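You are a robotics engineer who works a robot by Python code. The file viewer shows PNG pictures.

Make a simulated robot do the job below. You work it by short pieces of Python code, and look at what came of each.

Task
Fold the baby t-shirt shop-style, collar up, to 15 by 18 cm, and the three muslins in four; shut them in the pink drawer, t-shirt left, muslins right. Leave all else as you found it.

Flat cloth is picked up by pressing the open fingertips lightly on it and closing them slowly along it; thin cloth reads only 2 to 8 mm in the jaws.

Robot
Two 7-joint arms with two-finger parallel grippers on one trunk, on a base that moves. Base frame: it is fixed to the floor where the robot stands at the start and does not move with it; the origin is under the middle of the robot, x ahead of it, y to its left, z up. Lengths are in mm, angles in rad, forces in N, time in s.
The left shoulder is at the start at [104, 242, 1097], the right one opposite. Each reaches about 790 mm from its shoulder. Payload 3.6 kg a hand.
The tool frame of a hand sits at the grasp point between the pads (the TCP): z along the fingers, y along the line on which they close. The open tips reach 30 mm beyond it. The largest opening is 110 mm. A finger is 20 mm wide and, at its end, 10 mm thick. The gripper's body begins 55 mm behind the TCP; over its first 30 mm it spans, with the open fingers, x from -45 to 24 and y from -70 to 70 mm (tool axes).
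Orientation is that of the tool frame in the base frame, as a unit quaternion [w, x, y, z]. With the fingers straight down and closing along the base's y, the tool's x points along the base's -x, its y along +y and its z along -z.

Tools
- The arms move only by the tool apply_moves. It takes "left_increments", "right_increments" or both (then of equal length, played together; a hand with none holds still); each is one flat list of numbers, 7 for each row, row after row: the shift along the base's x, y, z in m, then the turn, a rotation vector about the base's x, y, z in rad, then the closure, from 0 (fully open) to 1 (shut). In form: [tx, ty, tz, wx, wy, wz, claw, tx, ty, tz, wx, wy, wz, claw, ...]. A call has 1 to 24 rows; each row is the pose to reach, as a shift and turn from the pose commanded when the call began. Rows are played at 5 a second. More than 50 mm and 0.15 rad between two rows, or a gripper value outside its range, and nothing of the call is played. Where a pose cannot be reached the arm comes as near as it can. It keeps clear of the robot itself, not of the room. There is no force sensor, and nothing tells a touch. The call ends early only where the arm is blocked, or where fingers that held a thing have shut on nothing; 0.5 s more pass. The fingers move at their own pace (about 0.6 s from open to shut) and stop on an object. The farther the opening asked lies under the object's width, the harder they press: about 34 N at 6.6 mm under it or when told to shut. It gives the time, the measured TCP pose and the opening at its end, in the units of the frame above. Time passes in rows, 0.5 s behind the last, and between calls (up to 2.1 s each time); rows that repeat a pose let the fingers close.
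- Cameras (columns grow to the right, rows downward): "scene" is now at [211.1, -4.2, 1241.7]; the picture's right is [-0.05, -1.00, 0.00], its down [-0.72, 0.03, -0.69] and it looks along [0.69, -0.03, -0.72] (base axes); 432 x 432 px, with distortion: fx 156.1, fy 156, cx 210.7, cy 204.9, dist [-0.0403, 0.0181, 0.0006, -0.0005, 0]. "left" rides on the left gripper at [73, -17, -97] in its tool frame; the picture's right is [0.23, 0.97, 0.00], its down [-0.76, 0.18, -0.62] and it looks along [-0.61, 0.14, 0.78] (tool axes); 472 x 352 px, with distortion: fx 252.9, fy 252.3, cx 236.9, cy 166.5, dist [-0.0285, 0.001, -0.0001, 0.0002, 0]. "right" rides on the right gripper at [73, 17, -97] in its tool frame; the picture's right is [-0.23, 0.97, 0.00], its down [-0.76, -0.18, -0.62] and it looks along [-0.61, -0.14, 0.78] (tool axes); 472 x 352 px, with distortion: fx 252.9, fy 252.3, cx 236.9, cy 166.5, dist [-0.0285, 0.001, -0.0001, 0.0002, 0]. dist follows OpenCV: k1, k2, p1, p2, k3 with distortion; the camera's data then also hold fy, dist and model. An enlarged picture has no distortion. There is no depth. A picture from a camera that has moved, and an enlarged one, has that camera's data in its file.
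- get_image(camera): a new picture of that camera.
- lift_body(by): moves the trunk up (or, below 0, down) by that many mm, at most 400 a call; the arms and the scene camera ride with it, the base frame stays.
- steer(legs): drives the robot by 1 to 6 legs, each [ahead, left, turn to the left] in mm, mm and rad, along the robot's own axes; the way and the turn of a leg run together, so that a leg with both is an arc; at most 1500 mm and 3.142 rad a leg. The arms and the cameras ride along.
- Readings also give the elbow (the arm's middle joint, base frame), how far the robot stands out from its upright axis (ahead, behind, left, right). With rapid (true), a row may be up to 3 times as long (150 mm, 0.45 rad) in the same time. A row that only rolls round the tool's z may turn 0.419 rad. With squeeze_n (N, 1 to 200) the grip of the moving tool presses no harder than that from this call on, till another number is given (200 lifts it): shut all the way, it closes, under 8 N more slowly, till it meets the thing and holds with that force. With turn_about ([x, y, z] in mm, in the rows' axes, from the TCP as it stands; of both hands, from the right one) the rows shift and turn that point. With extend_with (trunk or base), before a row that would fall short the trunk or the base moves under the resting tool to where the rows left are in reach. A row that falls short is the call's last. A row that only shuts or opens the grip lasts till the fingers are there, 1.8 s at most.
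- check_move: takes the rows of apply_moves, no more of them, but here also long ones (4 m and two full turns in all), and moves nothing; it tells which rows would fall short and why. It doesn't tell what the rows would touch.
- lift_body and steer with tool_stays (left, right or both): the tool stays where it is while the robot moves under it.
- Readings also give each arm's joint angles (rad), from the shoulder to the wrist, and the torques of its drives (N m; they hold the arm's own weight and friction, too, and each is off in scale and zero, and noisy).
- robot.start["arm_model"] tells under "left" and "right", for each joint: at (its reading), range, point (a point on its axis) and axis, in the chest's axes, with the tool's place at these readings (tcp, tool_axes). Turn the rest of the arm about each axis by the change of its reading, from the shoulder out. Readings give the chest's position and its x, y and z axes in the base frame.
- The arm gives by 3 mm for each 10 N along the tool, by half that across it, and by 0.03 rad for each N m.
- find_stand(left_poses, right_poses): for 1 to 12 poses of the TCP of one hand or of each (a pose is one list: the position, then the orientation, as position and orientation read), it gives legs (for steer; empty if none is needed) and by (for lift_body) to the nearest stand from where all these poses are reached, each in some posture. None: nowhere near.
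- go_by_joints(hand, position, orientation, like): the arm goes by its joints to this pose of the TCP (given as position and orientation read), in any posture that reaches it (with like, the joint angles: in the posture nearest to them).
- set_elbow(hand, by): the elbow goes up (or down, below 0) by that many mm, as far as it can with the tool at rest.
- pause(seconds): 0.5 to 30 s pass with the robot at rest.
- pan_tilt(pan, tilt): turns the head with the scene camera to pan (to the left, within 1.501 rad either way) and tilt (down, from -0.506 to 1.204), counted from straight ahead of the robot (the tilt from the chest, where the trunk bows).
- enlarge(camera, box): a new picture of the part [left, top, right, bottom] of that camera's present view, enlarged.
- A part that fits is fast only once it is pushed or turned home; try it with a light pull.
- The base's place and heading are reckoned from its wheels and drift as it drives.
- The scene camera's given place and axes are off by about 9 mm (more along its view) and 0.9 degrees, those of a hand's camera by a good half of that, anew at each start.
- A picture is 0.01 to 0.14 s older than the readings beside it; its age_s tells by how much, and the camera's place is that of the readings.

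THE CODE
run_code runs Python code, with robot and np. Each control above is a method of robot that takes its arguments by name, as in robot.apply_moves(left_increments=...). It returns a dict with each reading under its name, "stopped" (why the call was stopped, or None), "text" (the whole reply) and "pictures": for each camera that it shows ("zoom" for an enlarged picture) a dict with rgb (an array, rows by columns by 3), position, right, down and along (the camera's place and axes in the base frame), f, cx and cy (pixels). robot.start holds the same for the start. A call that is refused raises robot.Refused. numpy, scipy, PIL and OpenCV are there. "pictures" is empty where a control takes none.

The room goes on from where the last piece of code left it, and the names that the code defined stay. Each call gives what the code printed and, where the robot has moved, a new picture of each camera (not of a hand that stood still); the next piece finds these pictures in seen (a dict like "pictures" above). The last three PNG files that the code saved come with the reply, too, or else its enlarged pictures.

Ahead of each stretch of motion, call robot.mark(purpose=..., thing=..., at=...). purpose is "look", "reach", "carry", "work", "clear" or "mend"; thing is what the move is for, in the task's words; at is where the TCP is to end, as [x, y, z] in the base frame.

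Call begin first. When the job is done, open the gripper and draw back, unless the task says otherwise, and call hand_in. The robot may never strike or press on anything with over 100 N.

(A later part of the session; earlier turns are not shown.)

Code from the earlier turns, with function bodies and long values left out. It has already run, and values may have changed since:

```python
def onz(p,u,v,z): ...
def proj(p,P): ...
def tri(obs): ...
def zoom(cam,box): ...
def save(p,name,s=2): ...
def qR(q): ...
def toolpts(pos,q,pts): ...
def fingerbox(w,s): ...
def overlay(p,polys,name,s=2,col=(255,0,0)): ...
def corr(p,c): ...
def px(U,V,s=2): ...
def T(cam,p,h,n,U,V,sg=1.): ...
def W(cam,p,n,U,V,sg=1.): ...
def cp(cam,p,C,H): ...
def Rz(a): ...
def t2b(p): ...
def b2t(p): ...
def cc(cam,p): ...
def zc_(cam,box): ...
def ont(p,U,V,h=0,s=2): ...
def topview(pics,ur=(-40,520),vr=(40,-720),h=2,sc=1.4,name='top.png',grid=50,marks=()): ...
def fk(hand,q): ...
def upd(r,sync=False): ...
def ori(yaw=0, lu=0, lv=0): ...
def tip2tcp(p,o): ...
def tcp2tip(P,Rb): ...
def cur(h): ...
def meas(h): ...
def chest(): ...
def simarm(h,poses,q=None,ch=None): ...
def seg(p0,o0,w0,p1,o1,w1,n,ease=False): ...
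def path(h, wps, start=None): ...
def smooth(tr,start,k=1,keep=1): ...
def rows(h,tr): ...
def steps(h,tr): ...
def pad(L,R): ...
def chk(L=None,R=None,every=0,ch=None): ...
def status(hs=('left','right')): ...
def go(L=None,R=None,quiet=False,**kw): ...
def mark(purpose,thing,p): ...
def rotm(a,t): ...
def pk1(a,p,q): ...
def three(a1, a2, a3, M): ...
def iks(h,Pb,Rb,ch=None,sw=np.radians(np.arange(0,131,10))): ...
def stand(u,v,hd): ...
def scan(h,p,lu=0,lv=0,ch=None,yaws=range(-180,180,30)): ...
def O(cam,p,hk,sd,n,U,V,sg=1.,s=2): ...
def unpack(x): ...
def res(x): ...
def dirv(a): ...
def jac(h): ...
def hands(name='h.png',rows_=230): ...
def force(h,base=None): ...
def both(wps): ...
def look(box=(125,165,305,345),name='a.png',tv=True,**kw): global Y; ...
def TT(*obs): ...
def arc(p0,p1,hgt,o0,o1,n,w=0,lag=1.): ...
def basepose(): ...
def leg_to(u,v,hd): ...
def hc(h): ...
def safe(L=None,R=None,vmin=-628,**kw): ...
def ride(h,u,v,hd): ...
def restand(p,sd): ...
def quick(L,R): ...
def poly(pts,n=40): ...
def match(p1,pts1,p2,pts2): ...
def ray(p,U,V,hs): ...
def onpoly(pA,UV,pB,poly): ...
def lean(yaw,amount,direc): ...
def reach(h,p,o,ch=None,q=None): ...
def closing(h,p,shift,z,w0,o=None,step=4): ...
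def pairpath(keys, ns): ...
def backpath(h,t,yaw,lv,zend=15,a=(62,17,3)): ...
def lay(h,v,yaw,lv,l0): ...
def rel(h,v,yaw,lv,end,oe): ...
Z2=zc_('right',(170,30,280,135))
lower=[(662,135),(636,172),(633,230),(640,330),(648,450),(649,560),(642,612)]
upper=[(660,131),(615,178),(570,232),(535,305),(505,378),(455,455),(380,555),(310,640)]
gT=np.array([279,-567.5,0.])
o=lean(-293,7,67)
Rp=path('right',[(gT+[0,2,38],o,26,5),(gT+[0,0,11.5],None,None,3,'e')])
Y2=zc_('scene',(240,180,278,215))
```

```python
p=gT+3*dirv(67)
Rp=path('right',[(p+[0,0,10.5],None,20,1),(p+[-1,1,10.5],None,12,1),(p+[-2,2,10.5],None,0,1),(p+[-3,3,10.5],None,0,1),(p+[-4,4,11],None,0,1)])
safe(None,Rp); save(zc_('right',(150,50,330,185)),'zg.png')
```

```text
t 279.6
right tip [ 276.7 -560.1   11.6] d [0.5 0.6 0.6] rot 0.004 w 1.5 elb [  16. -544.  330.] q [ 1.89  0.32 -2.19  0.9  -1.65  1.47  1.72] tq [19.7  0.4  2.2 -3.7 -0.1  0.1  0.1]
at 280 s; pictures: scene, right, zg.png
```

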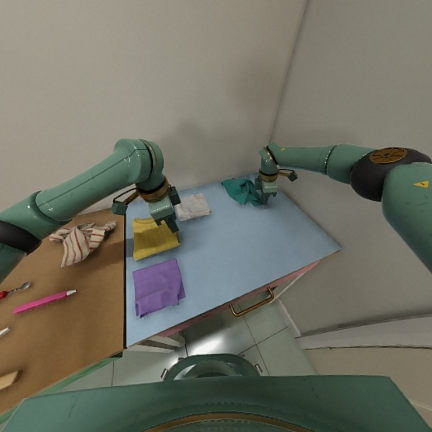

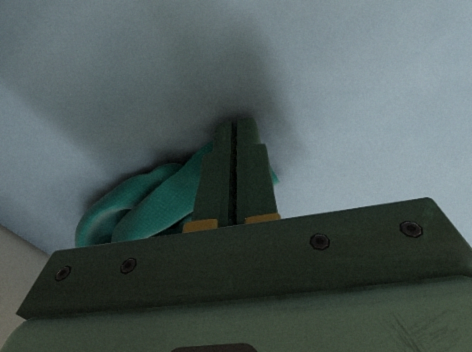

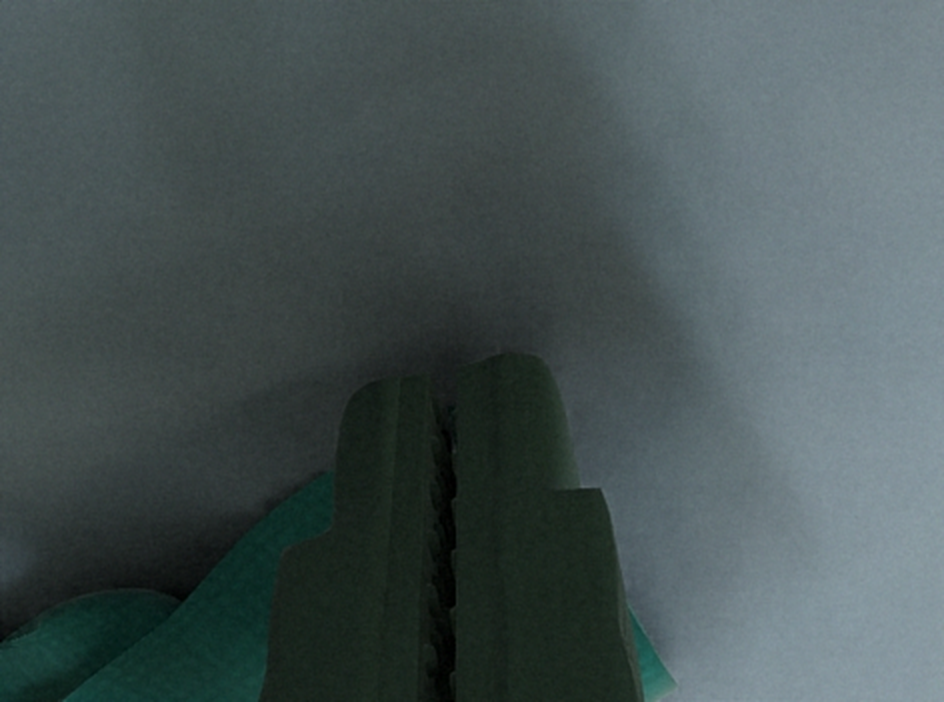

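```python
Rp=path('right',[((268,-556,40),None,0,2),((205,-520,140),ori(-285,0,9),0,6),((165,-440,228),ori(-278,0,10),0,6),((165,-330,238),ori(-270,0,3),0,6,'e')]); Rp=smooth(Rp,cur('right')[0],k=2)
Lp=path('left',[(None,None,None,10),((265,-160,110),ori(-90,0,10),30,6)])
chk(Lp,Rp); mark('carry','teal muslin',(165,-330,238))
safe(Lp,Rp); look(box=(160,130,310,300),tv=False); hands(rows_=240)
```

```text
left 20 rows; step 9 mm 0.006 rad | err max 0.0 elbow v min 128 z min 221 end [202. 140. 221.] [ 1.37  0.57 -0.99  1.85  2.13 -2.26  0.69] dq max 0.03
right 20 rows; step 21 mm 0.038 rad | err max 0.0 elbow v min -587 z min 342 end [ -35. -524.  497.] [ 2.45  0.32 -1.94  1.71 -1.53  1.7   1.94] dq max 0.10
every row is in reach
t 284.2
left tip [ 265.4 -159.   109.9] d [ 0.4  1.  -0.1] rot 0.005 w 31.1 elb [202. 141. 221.] q [ 1.37  0.57 -0.99  1.85  2.14 -2.28  0.7 ] tq [13.6  1.2  6.7  0.9  0.   0.2 -0.1]
right tip [ 165.1 -328.3  238.8] d [0.1 1.7 0.8] rot 0.003 w 1.5 elb [ -35. -523.  498.] q [ 2.46  0.32 -1.94  1.71 -1.52  1.7   1.95] tq [14.4  1.7  3.6 -4.1 -0.2 -0.1  0.1]
at 285 s; pictures: scene, right, left, a.png, h.png
```

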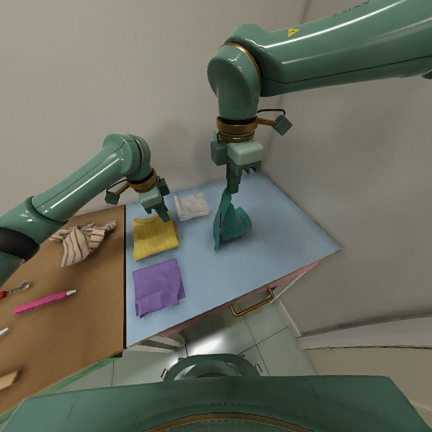

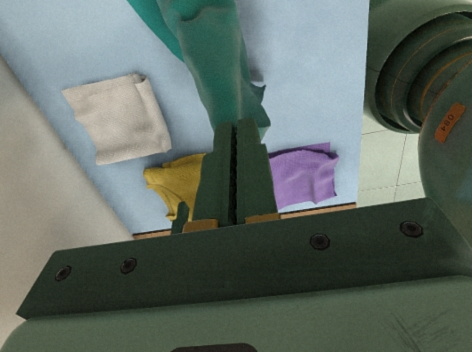

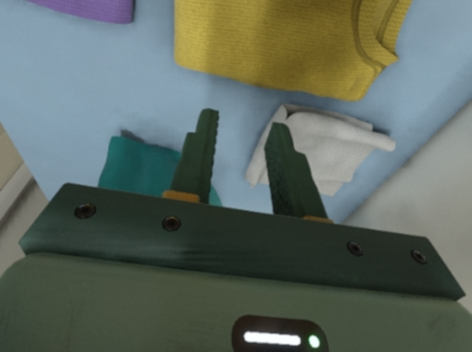

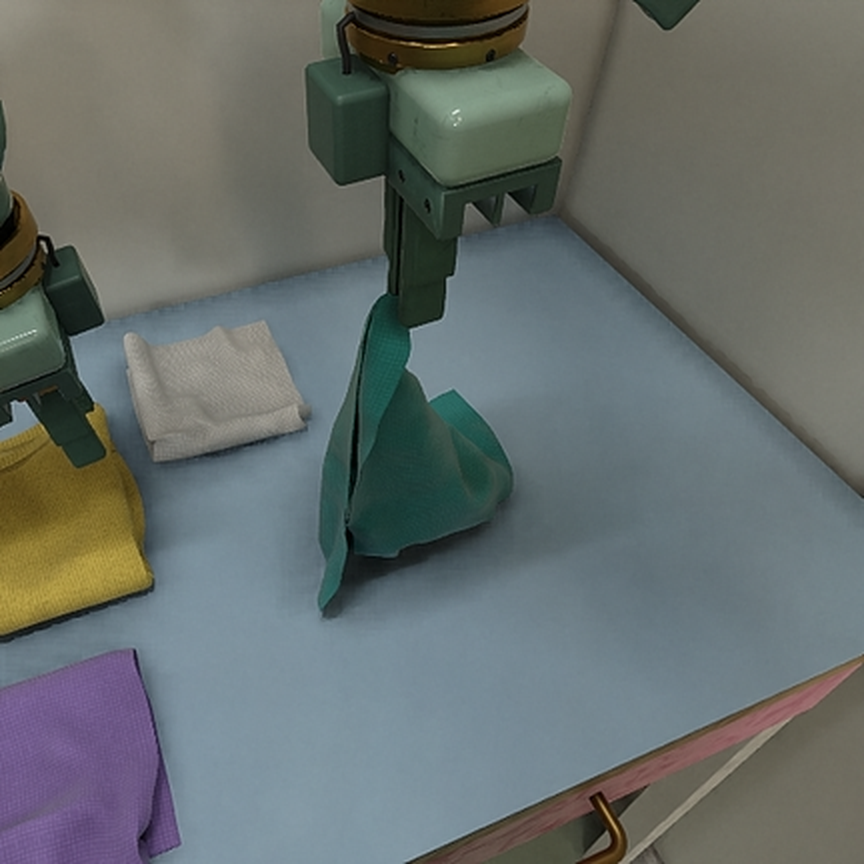

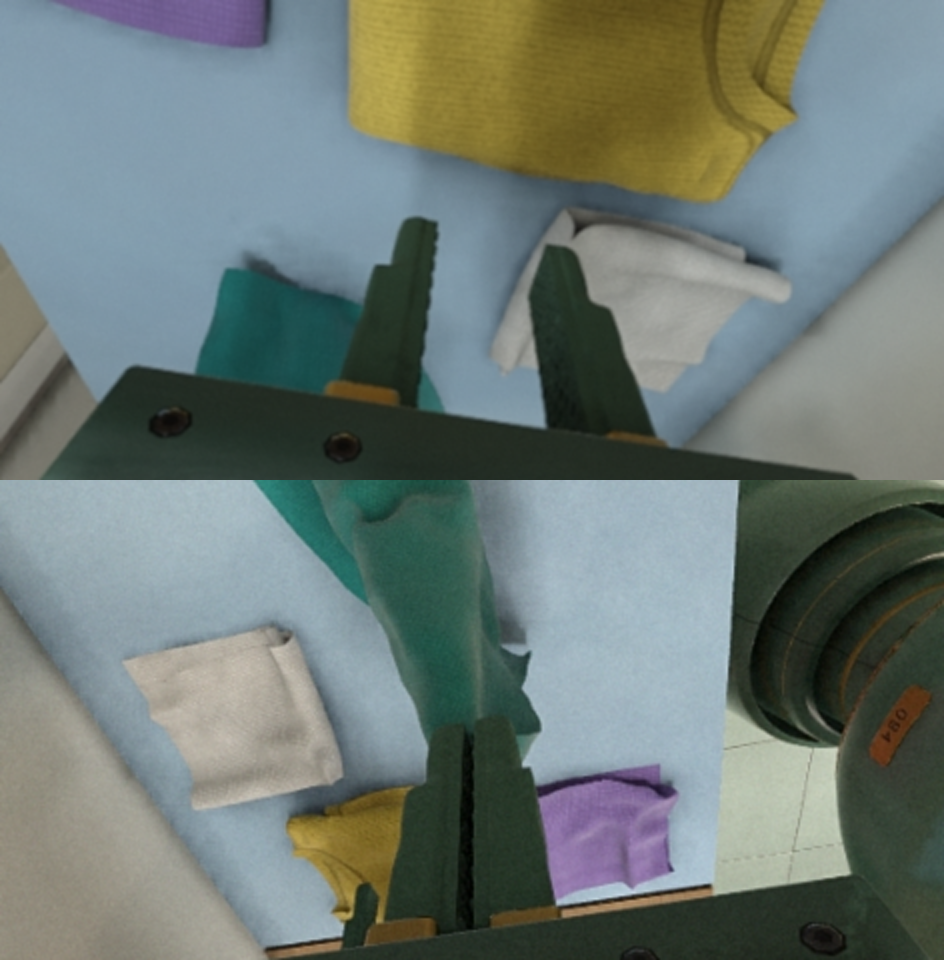

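```python
pl=hc('left'); pr=hc('right')
print('Tl',TT((Y,323,611),(pl,226,268)))
print('Tn',TT((Y,397,552),(pr,530,653-480)))
print('far',ont(Y,455,391,2))
YT=zc_('scene',(195,175,265,245)); save(YT,'yt.png'); save(zc_('left',(80,110,240,215)),'zl.png')
for p,l in (((120,-455,130),12),((135,-455,135),8),((100,-430,140),10)):
    print(p,quick(None,path('right',[(p,ori(-270,0,l),0,8)])))
```

```text
Tl (array([ 143.3, -273.2,   17.6]), [0.5, 0.5])
Tn (array([ 135.9, -308.9,   87.6]), [8.1, 8.1])
far [ 299.6 -457.2    2. ]
(120, -455, 130) ('every row is in reach', (np.float64(-593.0), array([ 2.4 ,  0.58, -2.21,  2.02, -1.81,  1.53,  2.04])))
(135, -455, 135) ('every row is in reach', (np.float64(-599.0), array([ 2.37,  0.6 , -2.18,  1.94, -1.76,  1.52,  1.96])))
(100, -430, 140) ('every row is in reach', (np.float64(-594.0), array([ 2.42,  0.59, -2.16,  2.1 , -1.78,  1.54,  2.11])))
at 285 s; pictures: scene, yt.png, zl.png
```

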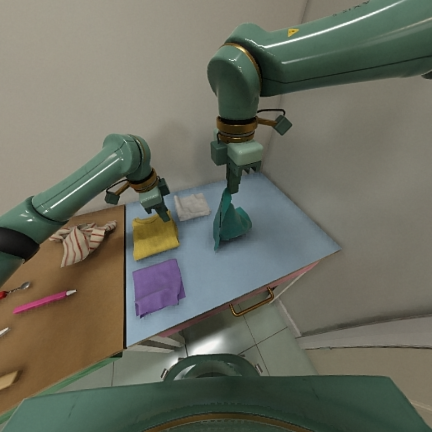

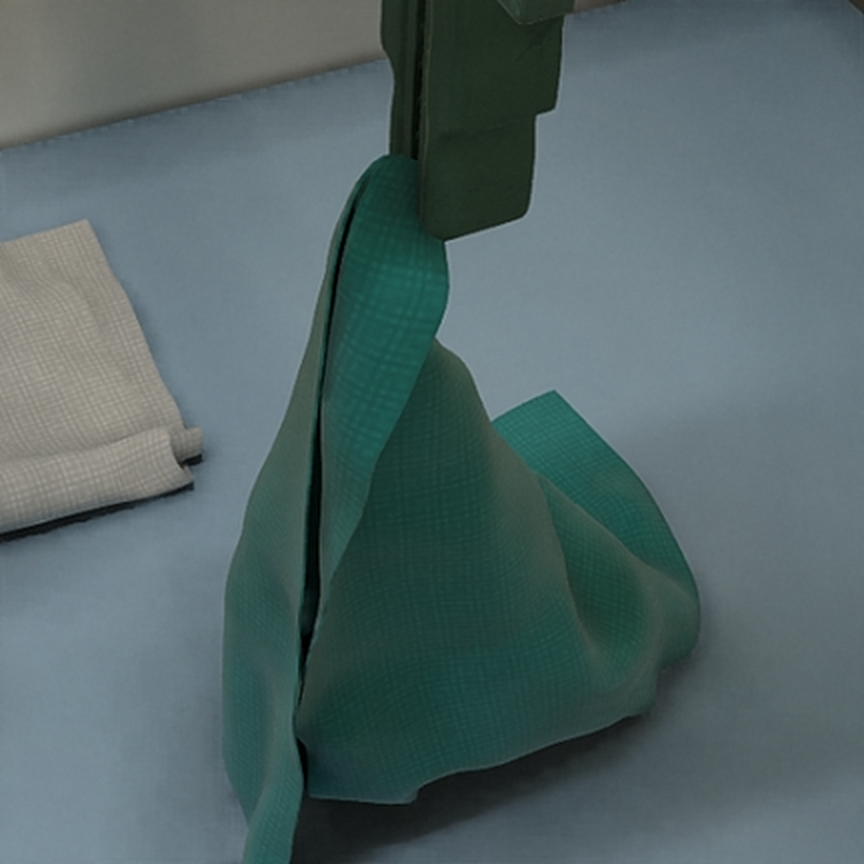

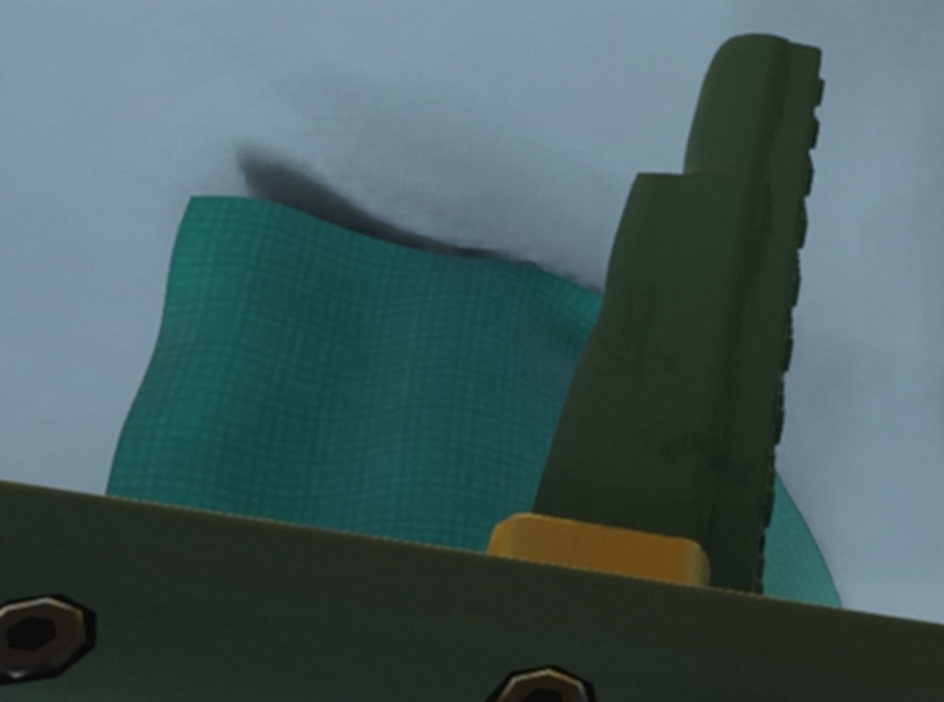

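```python
Rp=path('right',[((162,-338,208),None,0,2),((140,-455,130),ori(-270,0,9),0,7,'e')]); Rp=smooth(Rp,cur('right')[0])
Lp=path('left',[(None,None,None,3),((160,-262,58),ori(-90,0,4),33,7,'e')])
print(quick(Lp,Rp)); mark('reach','teal muslin',(165,-285,5))
safe(Lp,Rp)
look(box=(180,180,290,290),tv=False); hands(rows_=240)
ZL=zc_('left',(130,40,350,200)); topview([ZL],ur=(100,220),vr=(-240,-360),sc=7,grid=10,h=1)
```

```text
('every row is in reach', (np.float64(-594.0), array([ 2.36,  0.57, -2.19,  1.93, -1.77,  1.52,  1.97])))
t 287.4
left tip [ 160.1 -261.3   58. ] d [0.1 0.7 0. ] rot 0.006 w 31.1 elb [197.  31. 205.] q [ 1.4   0.23 -1.26  1.82  2.01 -2.26  1.04] tq [13.8 -1.   6.9  1.5 -0.   0.2 -0.2]
right tip [ 140.8 -454.   130.5] d [0.8 1.  0.5] rot 0.007 w 1.5 elb [ -66. -592.  455.] q [ 2.38  0.57 -2.2   1.93 -1.75  1.51  1.97] tq [14.7 -0.9  3.7 -3.  -0.2  0.   0.1]
at 287 s; pictures: scene, right, left, a.png, h.png, top.png
```

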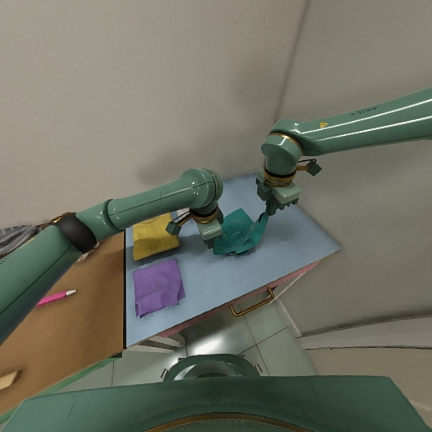

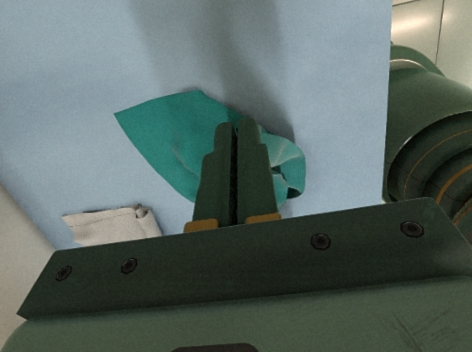

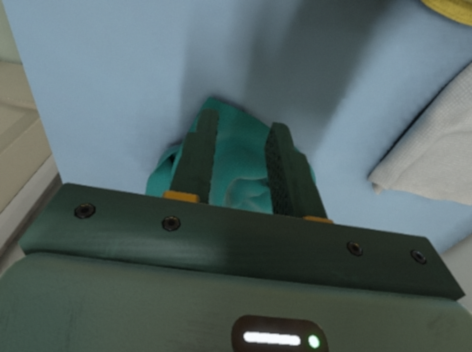

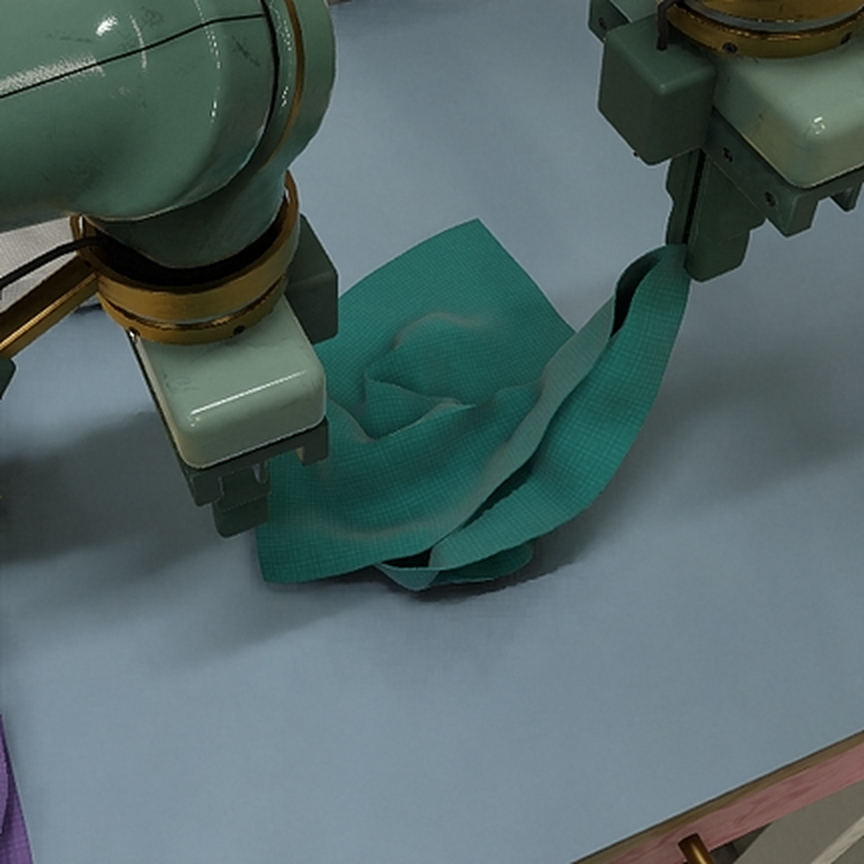

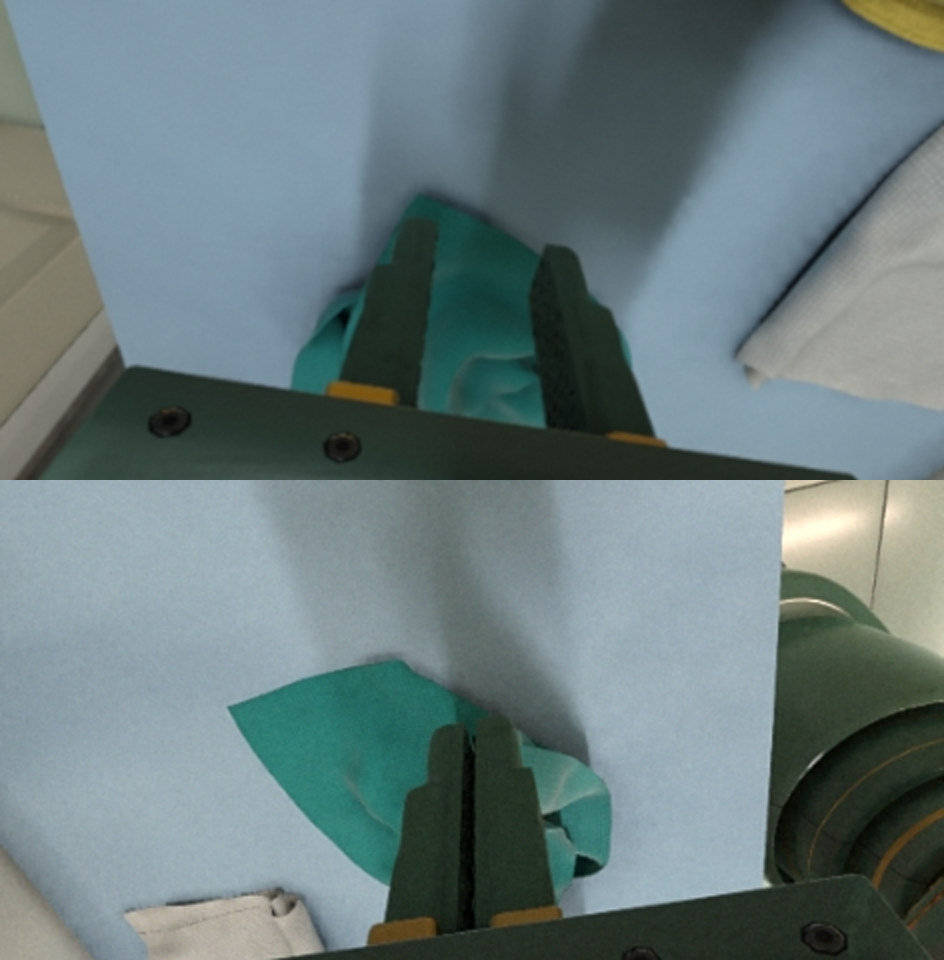

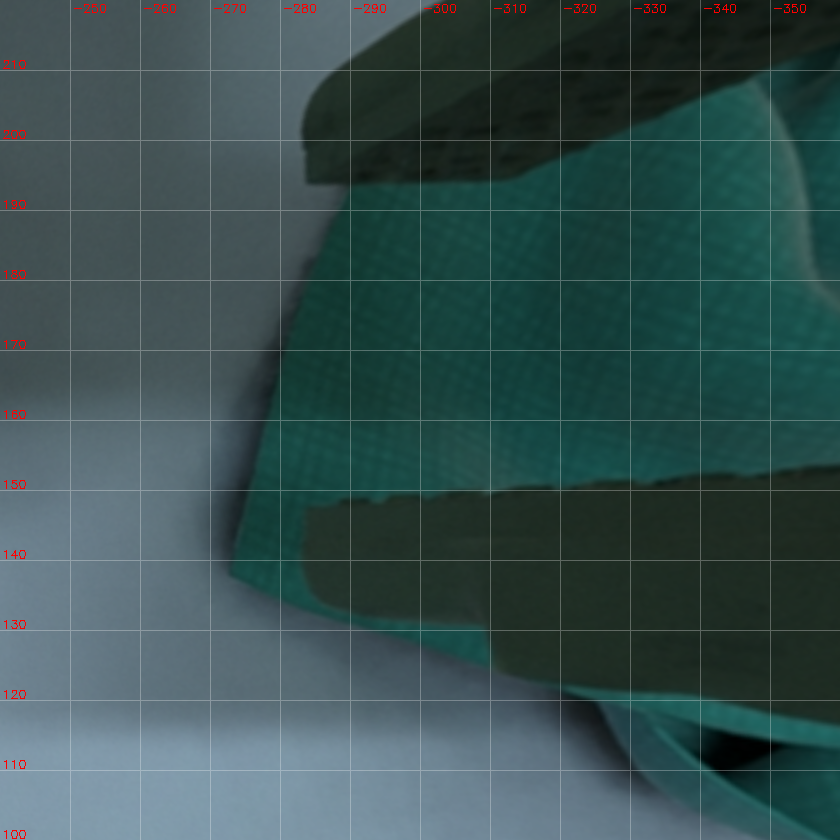

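```python
pl=hc('left'); print(TT((pl,418,193),(Y,266,582)))
Tl=np.array([138,-271.5,0.]); gL=Tl+22.5*dirv(-14)+9*dirv(-106); o=ori(-104,0,0)
Lp=path('left',[(gL+[0,3,24],o,34,3),(gL+[0,0,8],None,None,1),(gL+[0,0,1.2],None,None,2)])+closing('left',gL,-8*dirv(-14),1.2,34,o)
mark('reach','teal muslin',gL+[0,0,4])
safe(Lp); save(zc_('left',(110,30,350,210)),'zg.png'); print(np.linalg.norm(meas('left')[0]-meas('right')[0]))
```

```text
(array([ 137.7, -272. ,    3.1]), [0.3, 0.3])
t 290.1
left tip [ 151.1 -284.3    6.6] d [ 1.5 -0.7  5.4] rot 0.004 w 1.9 elb [172.  -2. 170.] q [ 1.27  0.11 -1.27  1.66  1.88 -2.3   0.76] tq [ 7.7 -2.3  1.9  0.9  0.8  0.5 -0.1]
209.96389830634237
at 290 s; pictures: scene, left, zg.png
```

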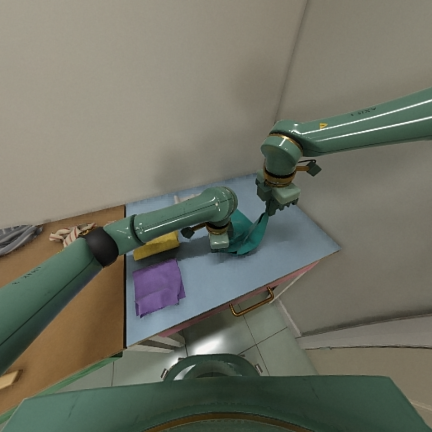

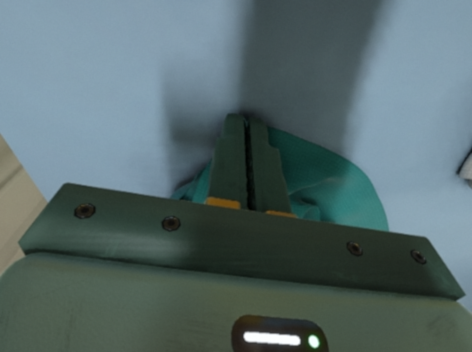

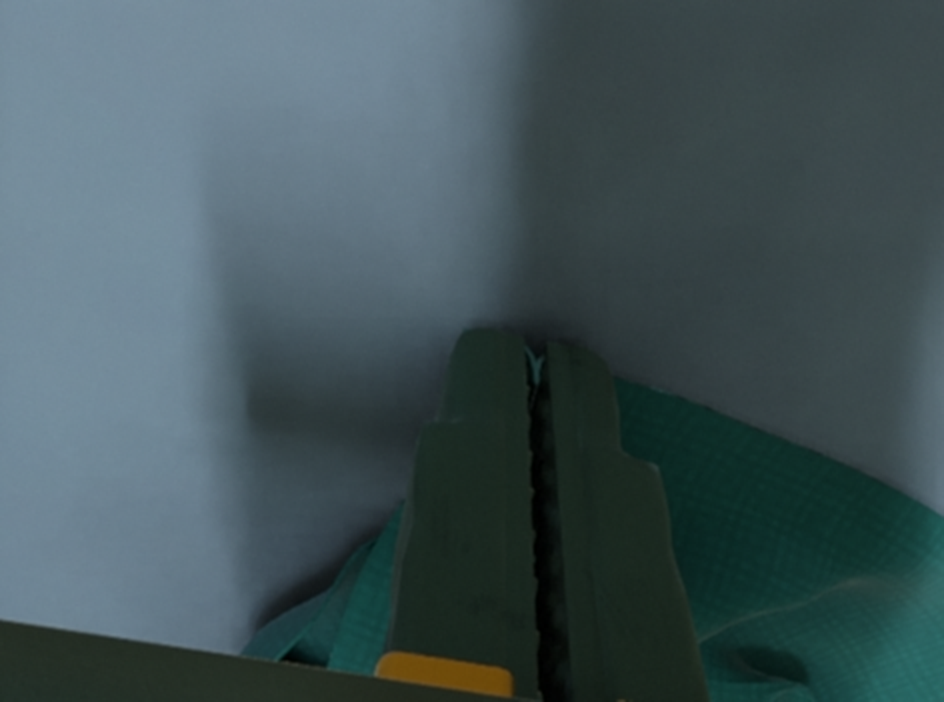

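```python
pl,pr=meas('left')[0],meas('right')[0]; dd=pr-pl
k0=((pl+pr)/2,np.degrees(np.arctan2(dd[1],dd[0])),np.linalg.norm(dd),dd[2],(-104,0,0),(-270,0,9)); print(k0)
keys=[k0,((150,-355,165),-85,215,55,(-88,0,5),(-264,0,10)),((160,-345,262),-50,228,5,(-50,3,12),(-236,-2,8)),((160,-338,285),0,232,0,(0,6,20),(-200,-8,0))]
Lp,Rp=pairpath(keys,(5,6,7)); Lp=smooth(Lp,cur('left')[0]); Rp=smooth(Rp,cur('right')[0])
chk(Lp,Rp,every=3)
# the rest of the flow
L2=Lp+path('left',[((42,-175,112),ori(0,3,10),None,10),((42,-300,14),ori(0,0,8),None,10)],start=Lp[-1])
R2=Rp+path('right',[((276,-175,112),ori(-200,-3,0),None,10),((276,-315,14),ori(-200,0,0),None,10)],start=Rp[-1])
chk(L2,R2)
```

```text
(array([ 145.318, -368.933,   68.524]), np.float64(-93.91603533199941), np.float64(209.96389830634237), np.float64(123.75031309255533), (-104, 0, 0), (-270, 0, 9))
left 18 rows; step 31 mm 0.127 rad | err max 0.0 elbow v min -7 z min 186 end [189.  -7. 433.] [ 2.15  0.11 -1.34  1.82  2.37 -1.65  2.61] dq max 0.12
    [ 149. -276.   31.] [ 1.33  0.15 -1.27  1.73  1.96 -2.3   0.87] [183.   8. 186.] 0.0
    [ 143. -257.  111.] [ 1.54  0.24 -1.26  1.89  2.19 -2.28  1.15] [210.  28. 249.] 0.0
    [ 122. -249.  178.] [ 1.74  0.28 -1.25  1.97  2.35 -2.17  1.46] [220.  39. 310.] 0.0
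    [  95. -254.  239.] [ 1.93  0.28 -1.24  1.98  2.46 -2.05  1.79] [217.  40. 369.] 0.0
    [  67. -276.  267.] [ 2.04  0.23 -1.27  1.96  2.46 -1.89  2.11] [208.  27. 403.] 0.0
    [  49. -312.  278.] [ 2.11  0.16 -1.31  1.89  2.4  -1.74  2.43] [197.   6. 423.] 0.0
right 18 rows; step 18 mm 0.092 rad | err max 0.0 elbow v min -590 z min 462 end [  -8. -478.  494.] [ 2.42  0.15 -1.98  1.21 -1.5   1.71  0.42] dq max 0.13
    [ 143. -456.  143.] [ 2.4   0.56 -2.2   1.91 -1.73  1.53  1.91] [ -69. -590.  462.] 0.0
    [ 155. -459.  180.] [ 2.46  0.53 -2.19  1.83 -1.68  1.6   1.75] [ -73. -580.  480.] 0.0
    [ 184. -455.  216.] [ 2.49  0.46 -2.17  1.67 -1.62  1.67  1.44] [ -63. -561.  492.] 0.0
    [ 222. -440.  252.] [ 2.49  0.35 -2.14  1.45 -1.57  1.75  1.07] [ -45. -532.  500.] 0.0
    [ 253. -410.  270.] [ 2.46  0.25 -2.1   1.29 -1.54  1.77  0.76] [ -25. -507.  498.] 0.0
    [ 271. -368.  279.] [ 2.43  0.18 -2.03  1.22 -1.51  1.74  0.54] [ -12. -488.  494.] 0.0
every row is in reach
left 38 rows; step 31 mm 0.127 rad | err max 0.0 elbow v min -30 z min 186 end [199. -30. 275.] [ 1.67  0.05 -1.76  1.94  1.75 -1.59  2.74] dq max 0.12
right 38 rows; step 24 mm 0.092 rad | err max 0.0 elbow v min -590 z min 346 end [  52. -461.  346.] [ 1.93  0.03 -2.12  1.16 -1.59  1.34  0.65] dq max 0.13
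every row is in reach
at 290 s; pictures: scene
```

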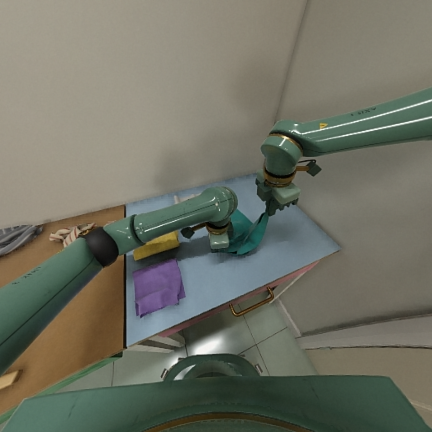

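```python
def armgap(L,R):
    L,R=pad(L,R); sl=simarm('left',[tip2tcp(p,o) for p,o,w in L]); sr=simarm('right',[tip2tcp(p,o) for p,o,w in R]); out=[]
    t=np.linspace(0,1,12)[:,None]
    for a,b,l,r in zip(sl,sr,L,R):
        A=np.vstack([a[1]*(1-t)+a[2]*t,a[2]*(1-t*.6)+l[0]*t*.6]); B=np.vstack([b[1]*(1-t)+b[2]*t,b[2]*(1-t*.6)+r[0]*t*.6])
        out.append(np.linalg.norm(A[:,None]-B[None],axis=2).min())
    return np.round(out)
print(armgap(L2,R2))
mark('work','teal muslin',Rp[-1][0])
safe(Lp,Rp); look(box=(130,110,330,330),tv=False); hands(rows_=240)
```

```text
[164. 173. 182. 189. 195. 202. 210. 216. 221. 224. 223. 220. 213. 204. 193. 180. 165. 149. 154. 158. 162. 165. 167. 170. 172. 173. 174. 174. 176. 177. 179.
 179. 180. 181. 181. 181. 180. 179.]
t 294.3
left tip [  44.7 -337.3  285.3] d [0.7 0.7 0.3] rot 0.006 w 1.9 elb [190.  -5. 435.] q [ 2.16  0.12 -1.35  1.82  2.38 -1.63  2.6 ] tq [11.7  2.2  6.6 -3.2 -0.1  0.2 -0.2]
right tip [ 276.4 -336.6  285.4] d [0.4 1.4 0.4] rot 0.003 w 1.5 elb [  -7. -480.  493.] q [ 2.42  0.16 -1.97  1.22 -1.51  1.72  0.43] tq [16.3  2.6  2.9 -4.9 -0.2 -0.1  0.1]
at 295 s; pictures: scene, right, left, a.png, h.png
```

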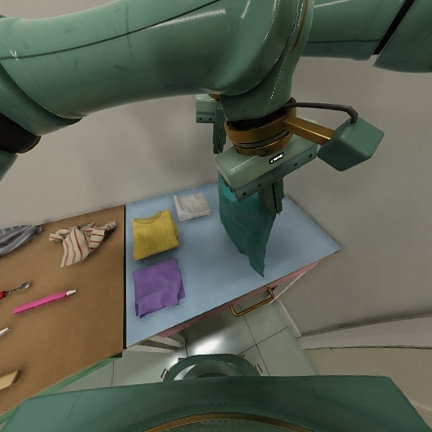

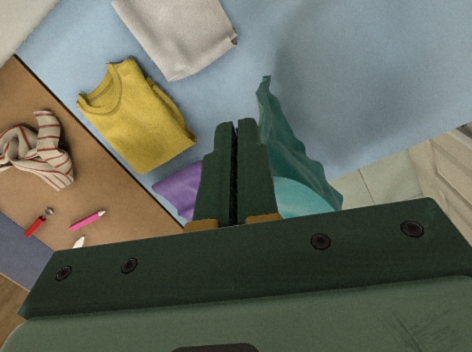

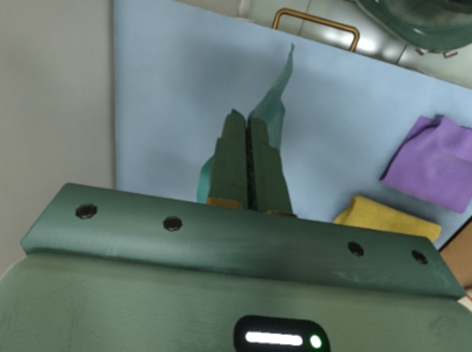

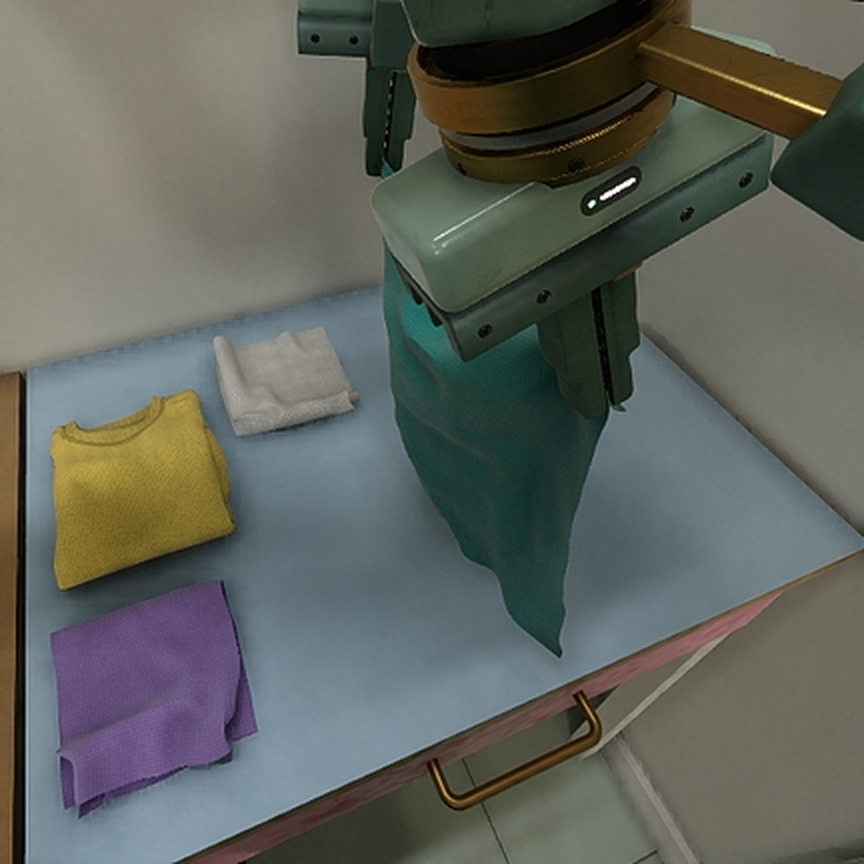

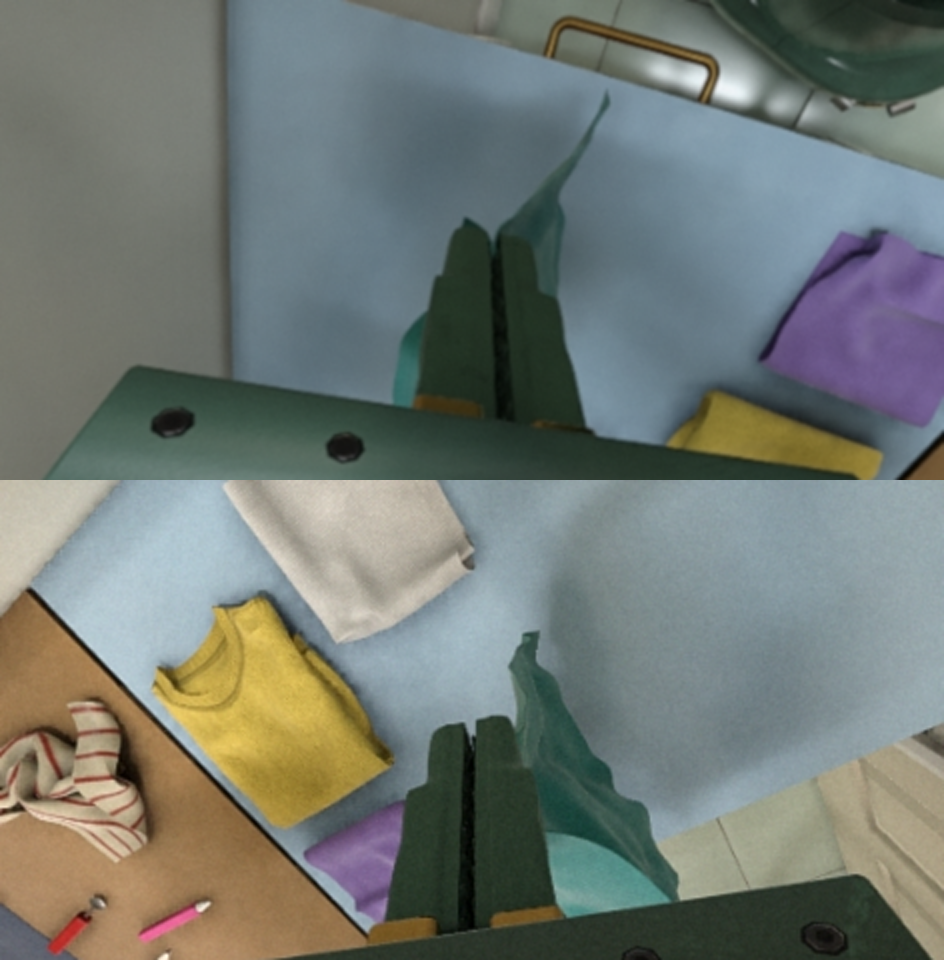

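```python
pl=hc('left'); pr=hc('right')
print('near',TT((Y,560,657),(pl,607,92)))
for UV in [(398,420),(410,455),(425,485)]: print(UV,TT((pr,538,632-480),(Y,*UV)))
print([ont(pr,538,632-480,h) for h in (20,40,60)])
save(zc_('right',(220,50,380,220)),'zg.png'); YT=zc_('scene',(205,150,295,290)); save(YT,'yt.png')
```

```text
near (array([  -1.7, -334.9,  108.1]), [3.3, 3.3])
(398, 420) (array([ 247.8, -348.3,   40. ]), [1.9, 1.9])
(410, 455) (array([ 236.2, -350.9,   -1.4]), [5.0, 5.0])
(425, 485) (array([ 224.2, -355.1,  -37.6]), [13.8, 13.8])
[array([ 242.9, -348.2,   20. ]), array([ 247. , -349.9,   40. ]), array([ 251.1, -351.7,   60. ])]
at 297 s; pictures: zg.png, yt.png
```

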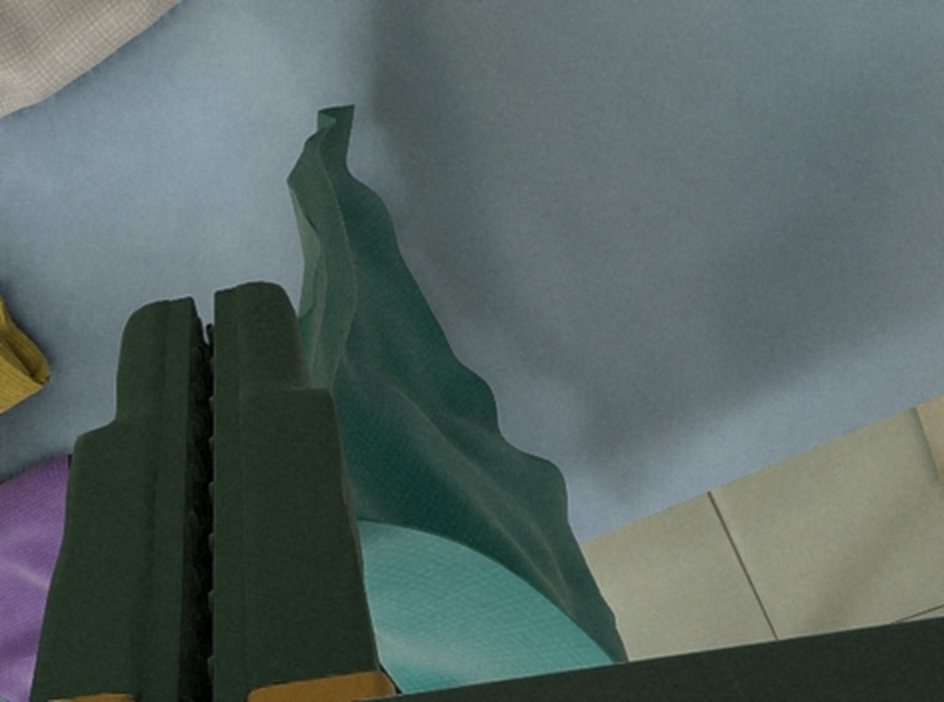

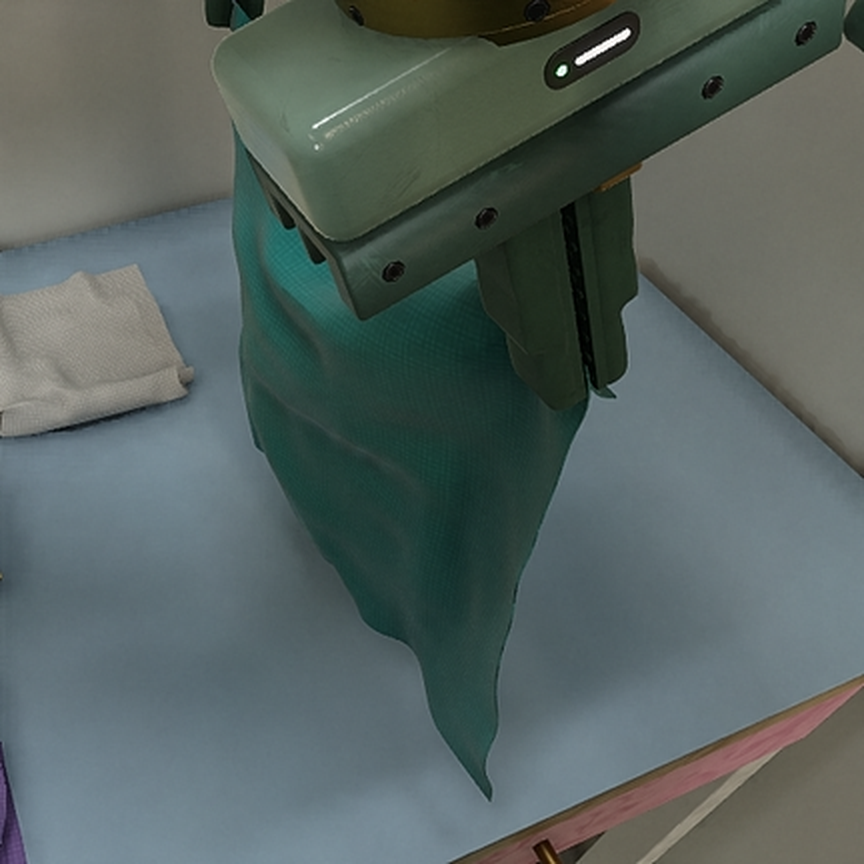

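```python
uL,uR=42.,280.
Lp=path('left',[((uL+2,-345,245),ori(0,6,19),None,3),((uL+2,-338,212),None,None,2),((uL,-258,156),ori(0,5,14),None,5),((uL,-186,102),ori(0,4,10),None,5)]); Lp=smooth(Lp,cur('left')[0])
Rp=path('right',[((uR+2,-343,280),None,None,3),((uR+2,-336,247),None,None,2),((uR,-252,188),ori(-205,-6,-2),None,5),((uR,-178,132),ori(-210,-4,-4),None,5)]); Rp=smooth(Rp,cur('right')[0])
chk(Lp,Rp); print(armgap(Lp,Rp)); mark('work','teal muslin',(uR,-178,132))
safe(Lp,Rp); look(box=(140,170,300,330),ur=(0,360),vr=(-130,-430),sc=2.5,grid=20); hands(rows_=240)
```

```text
left 15 rows; step 19 mm 0.018 rad | err max 0.0 elbow v min -15 z min 344 end [224.  87. 344.] [ 1.89  0.44 -1.66  2.4   1.97 -1.55  2.76] dq max 0.06
right 15 rows; step 20 mm 0.020 rad | err max 0.0 elbow v min -483 z min 401 end [  56. -387.  401.] [ 2.11 -0.19 -1.94  1.09 -1.54  1.48  0.94] dq max 0.06
every row is in reach
[152. 153. 155. 159. 163. 166. 168. 170. 172. 174. 176. 178. 180. 181. 183.]
t 300.1
left tip [  42.7 -185.3  101.5] d [ 0.7  0.7 -0.5] rot 0.007 w 1.9 elb [224.  90. 339.] q [ 1.87  0.45 -1.65  2.4   1.98 -1.56  2.75] tq [11.7 -0.5  5.9 -1.1 -0.1  0.1 -0.1]
right tip [ 280.  -176.8  132.1] d [-0.   1.2  0.1] rot 0.004 w 1.5 elb [  56. -387.  401.] q [ 2.11 -0.19 -1.94  1.09 -1.54  1.49  0.94] tq [16.3  3.2  3.2 -3.4 -0.1 -0.1  0.1]
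at 300 s; pictures: scene, right, left, a.png, top.png, h.png
```

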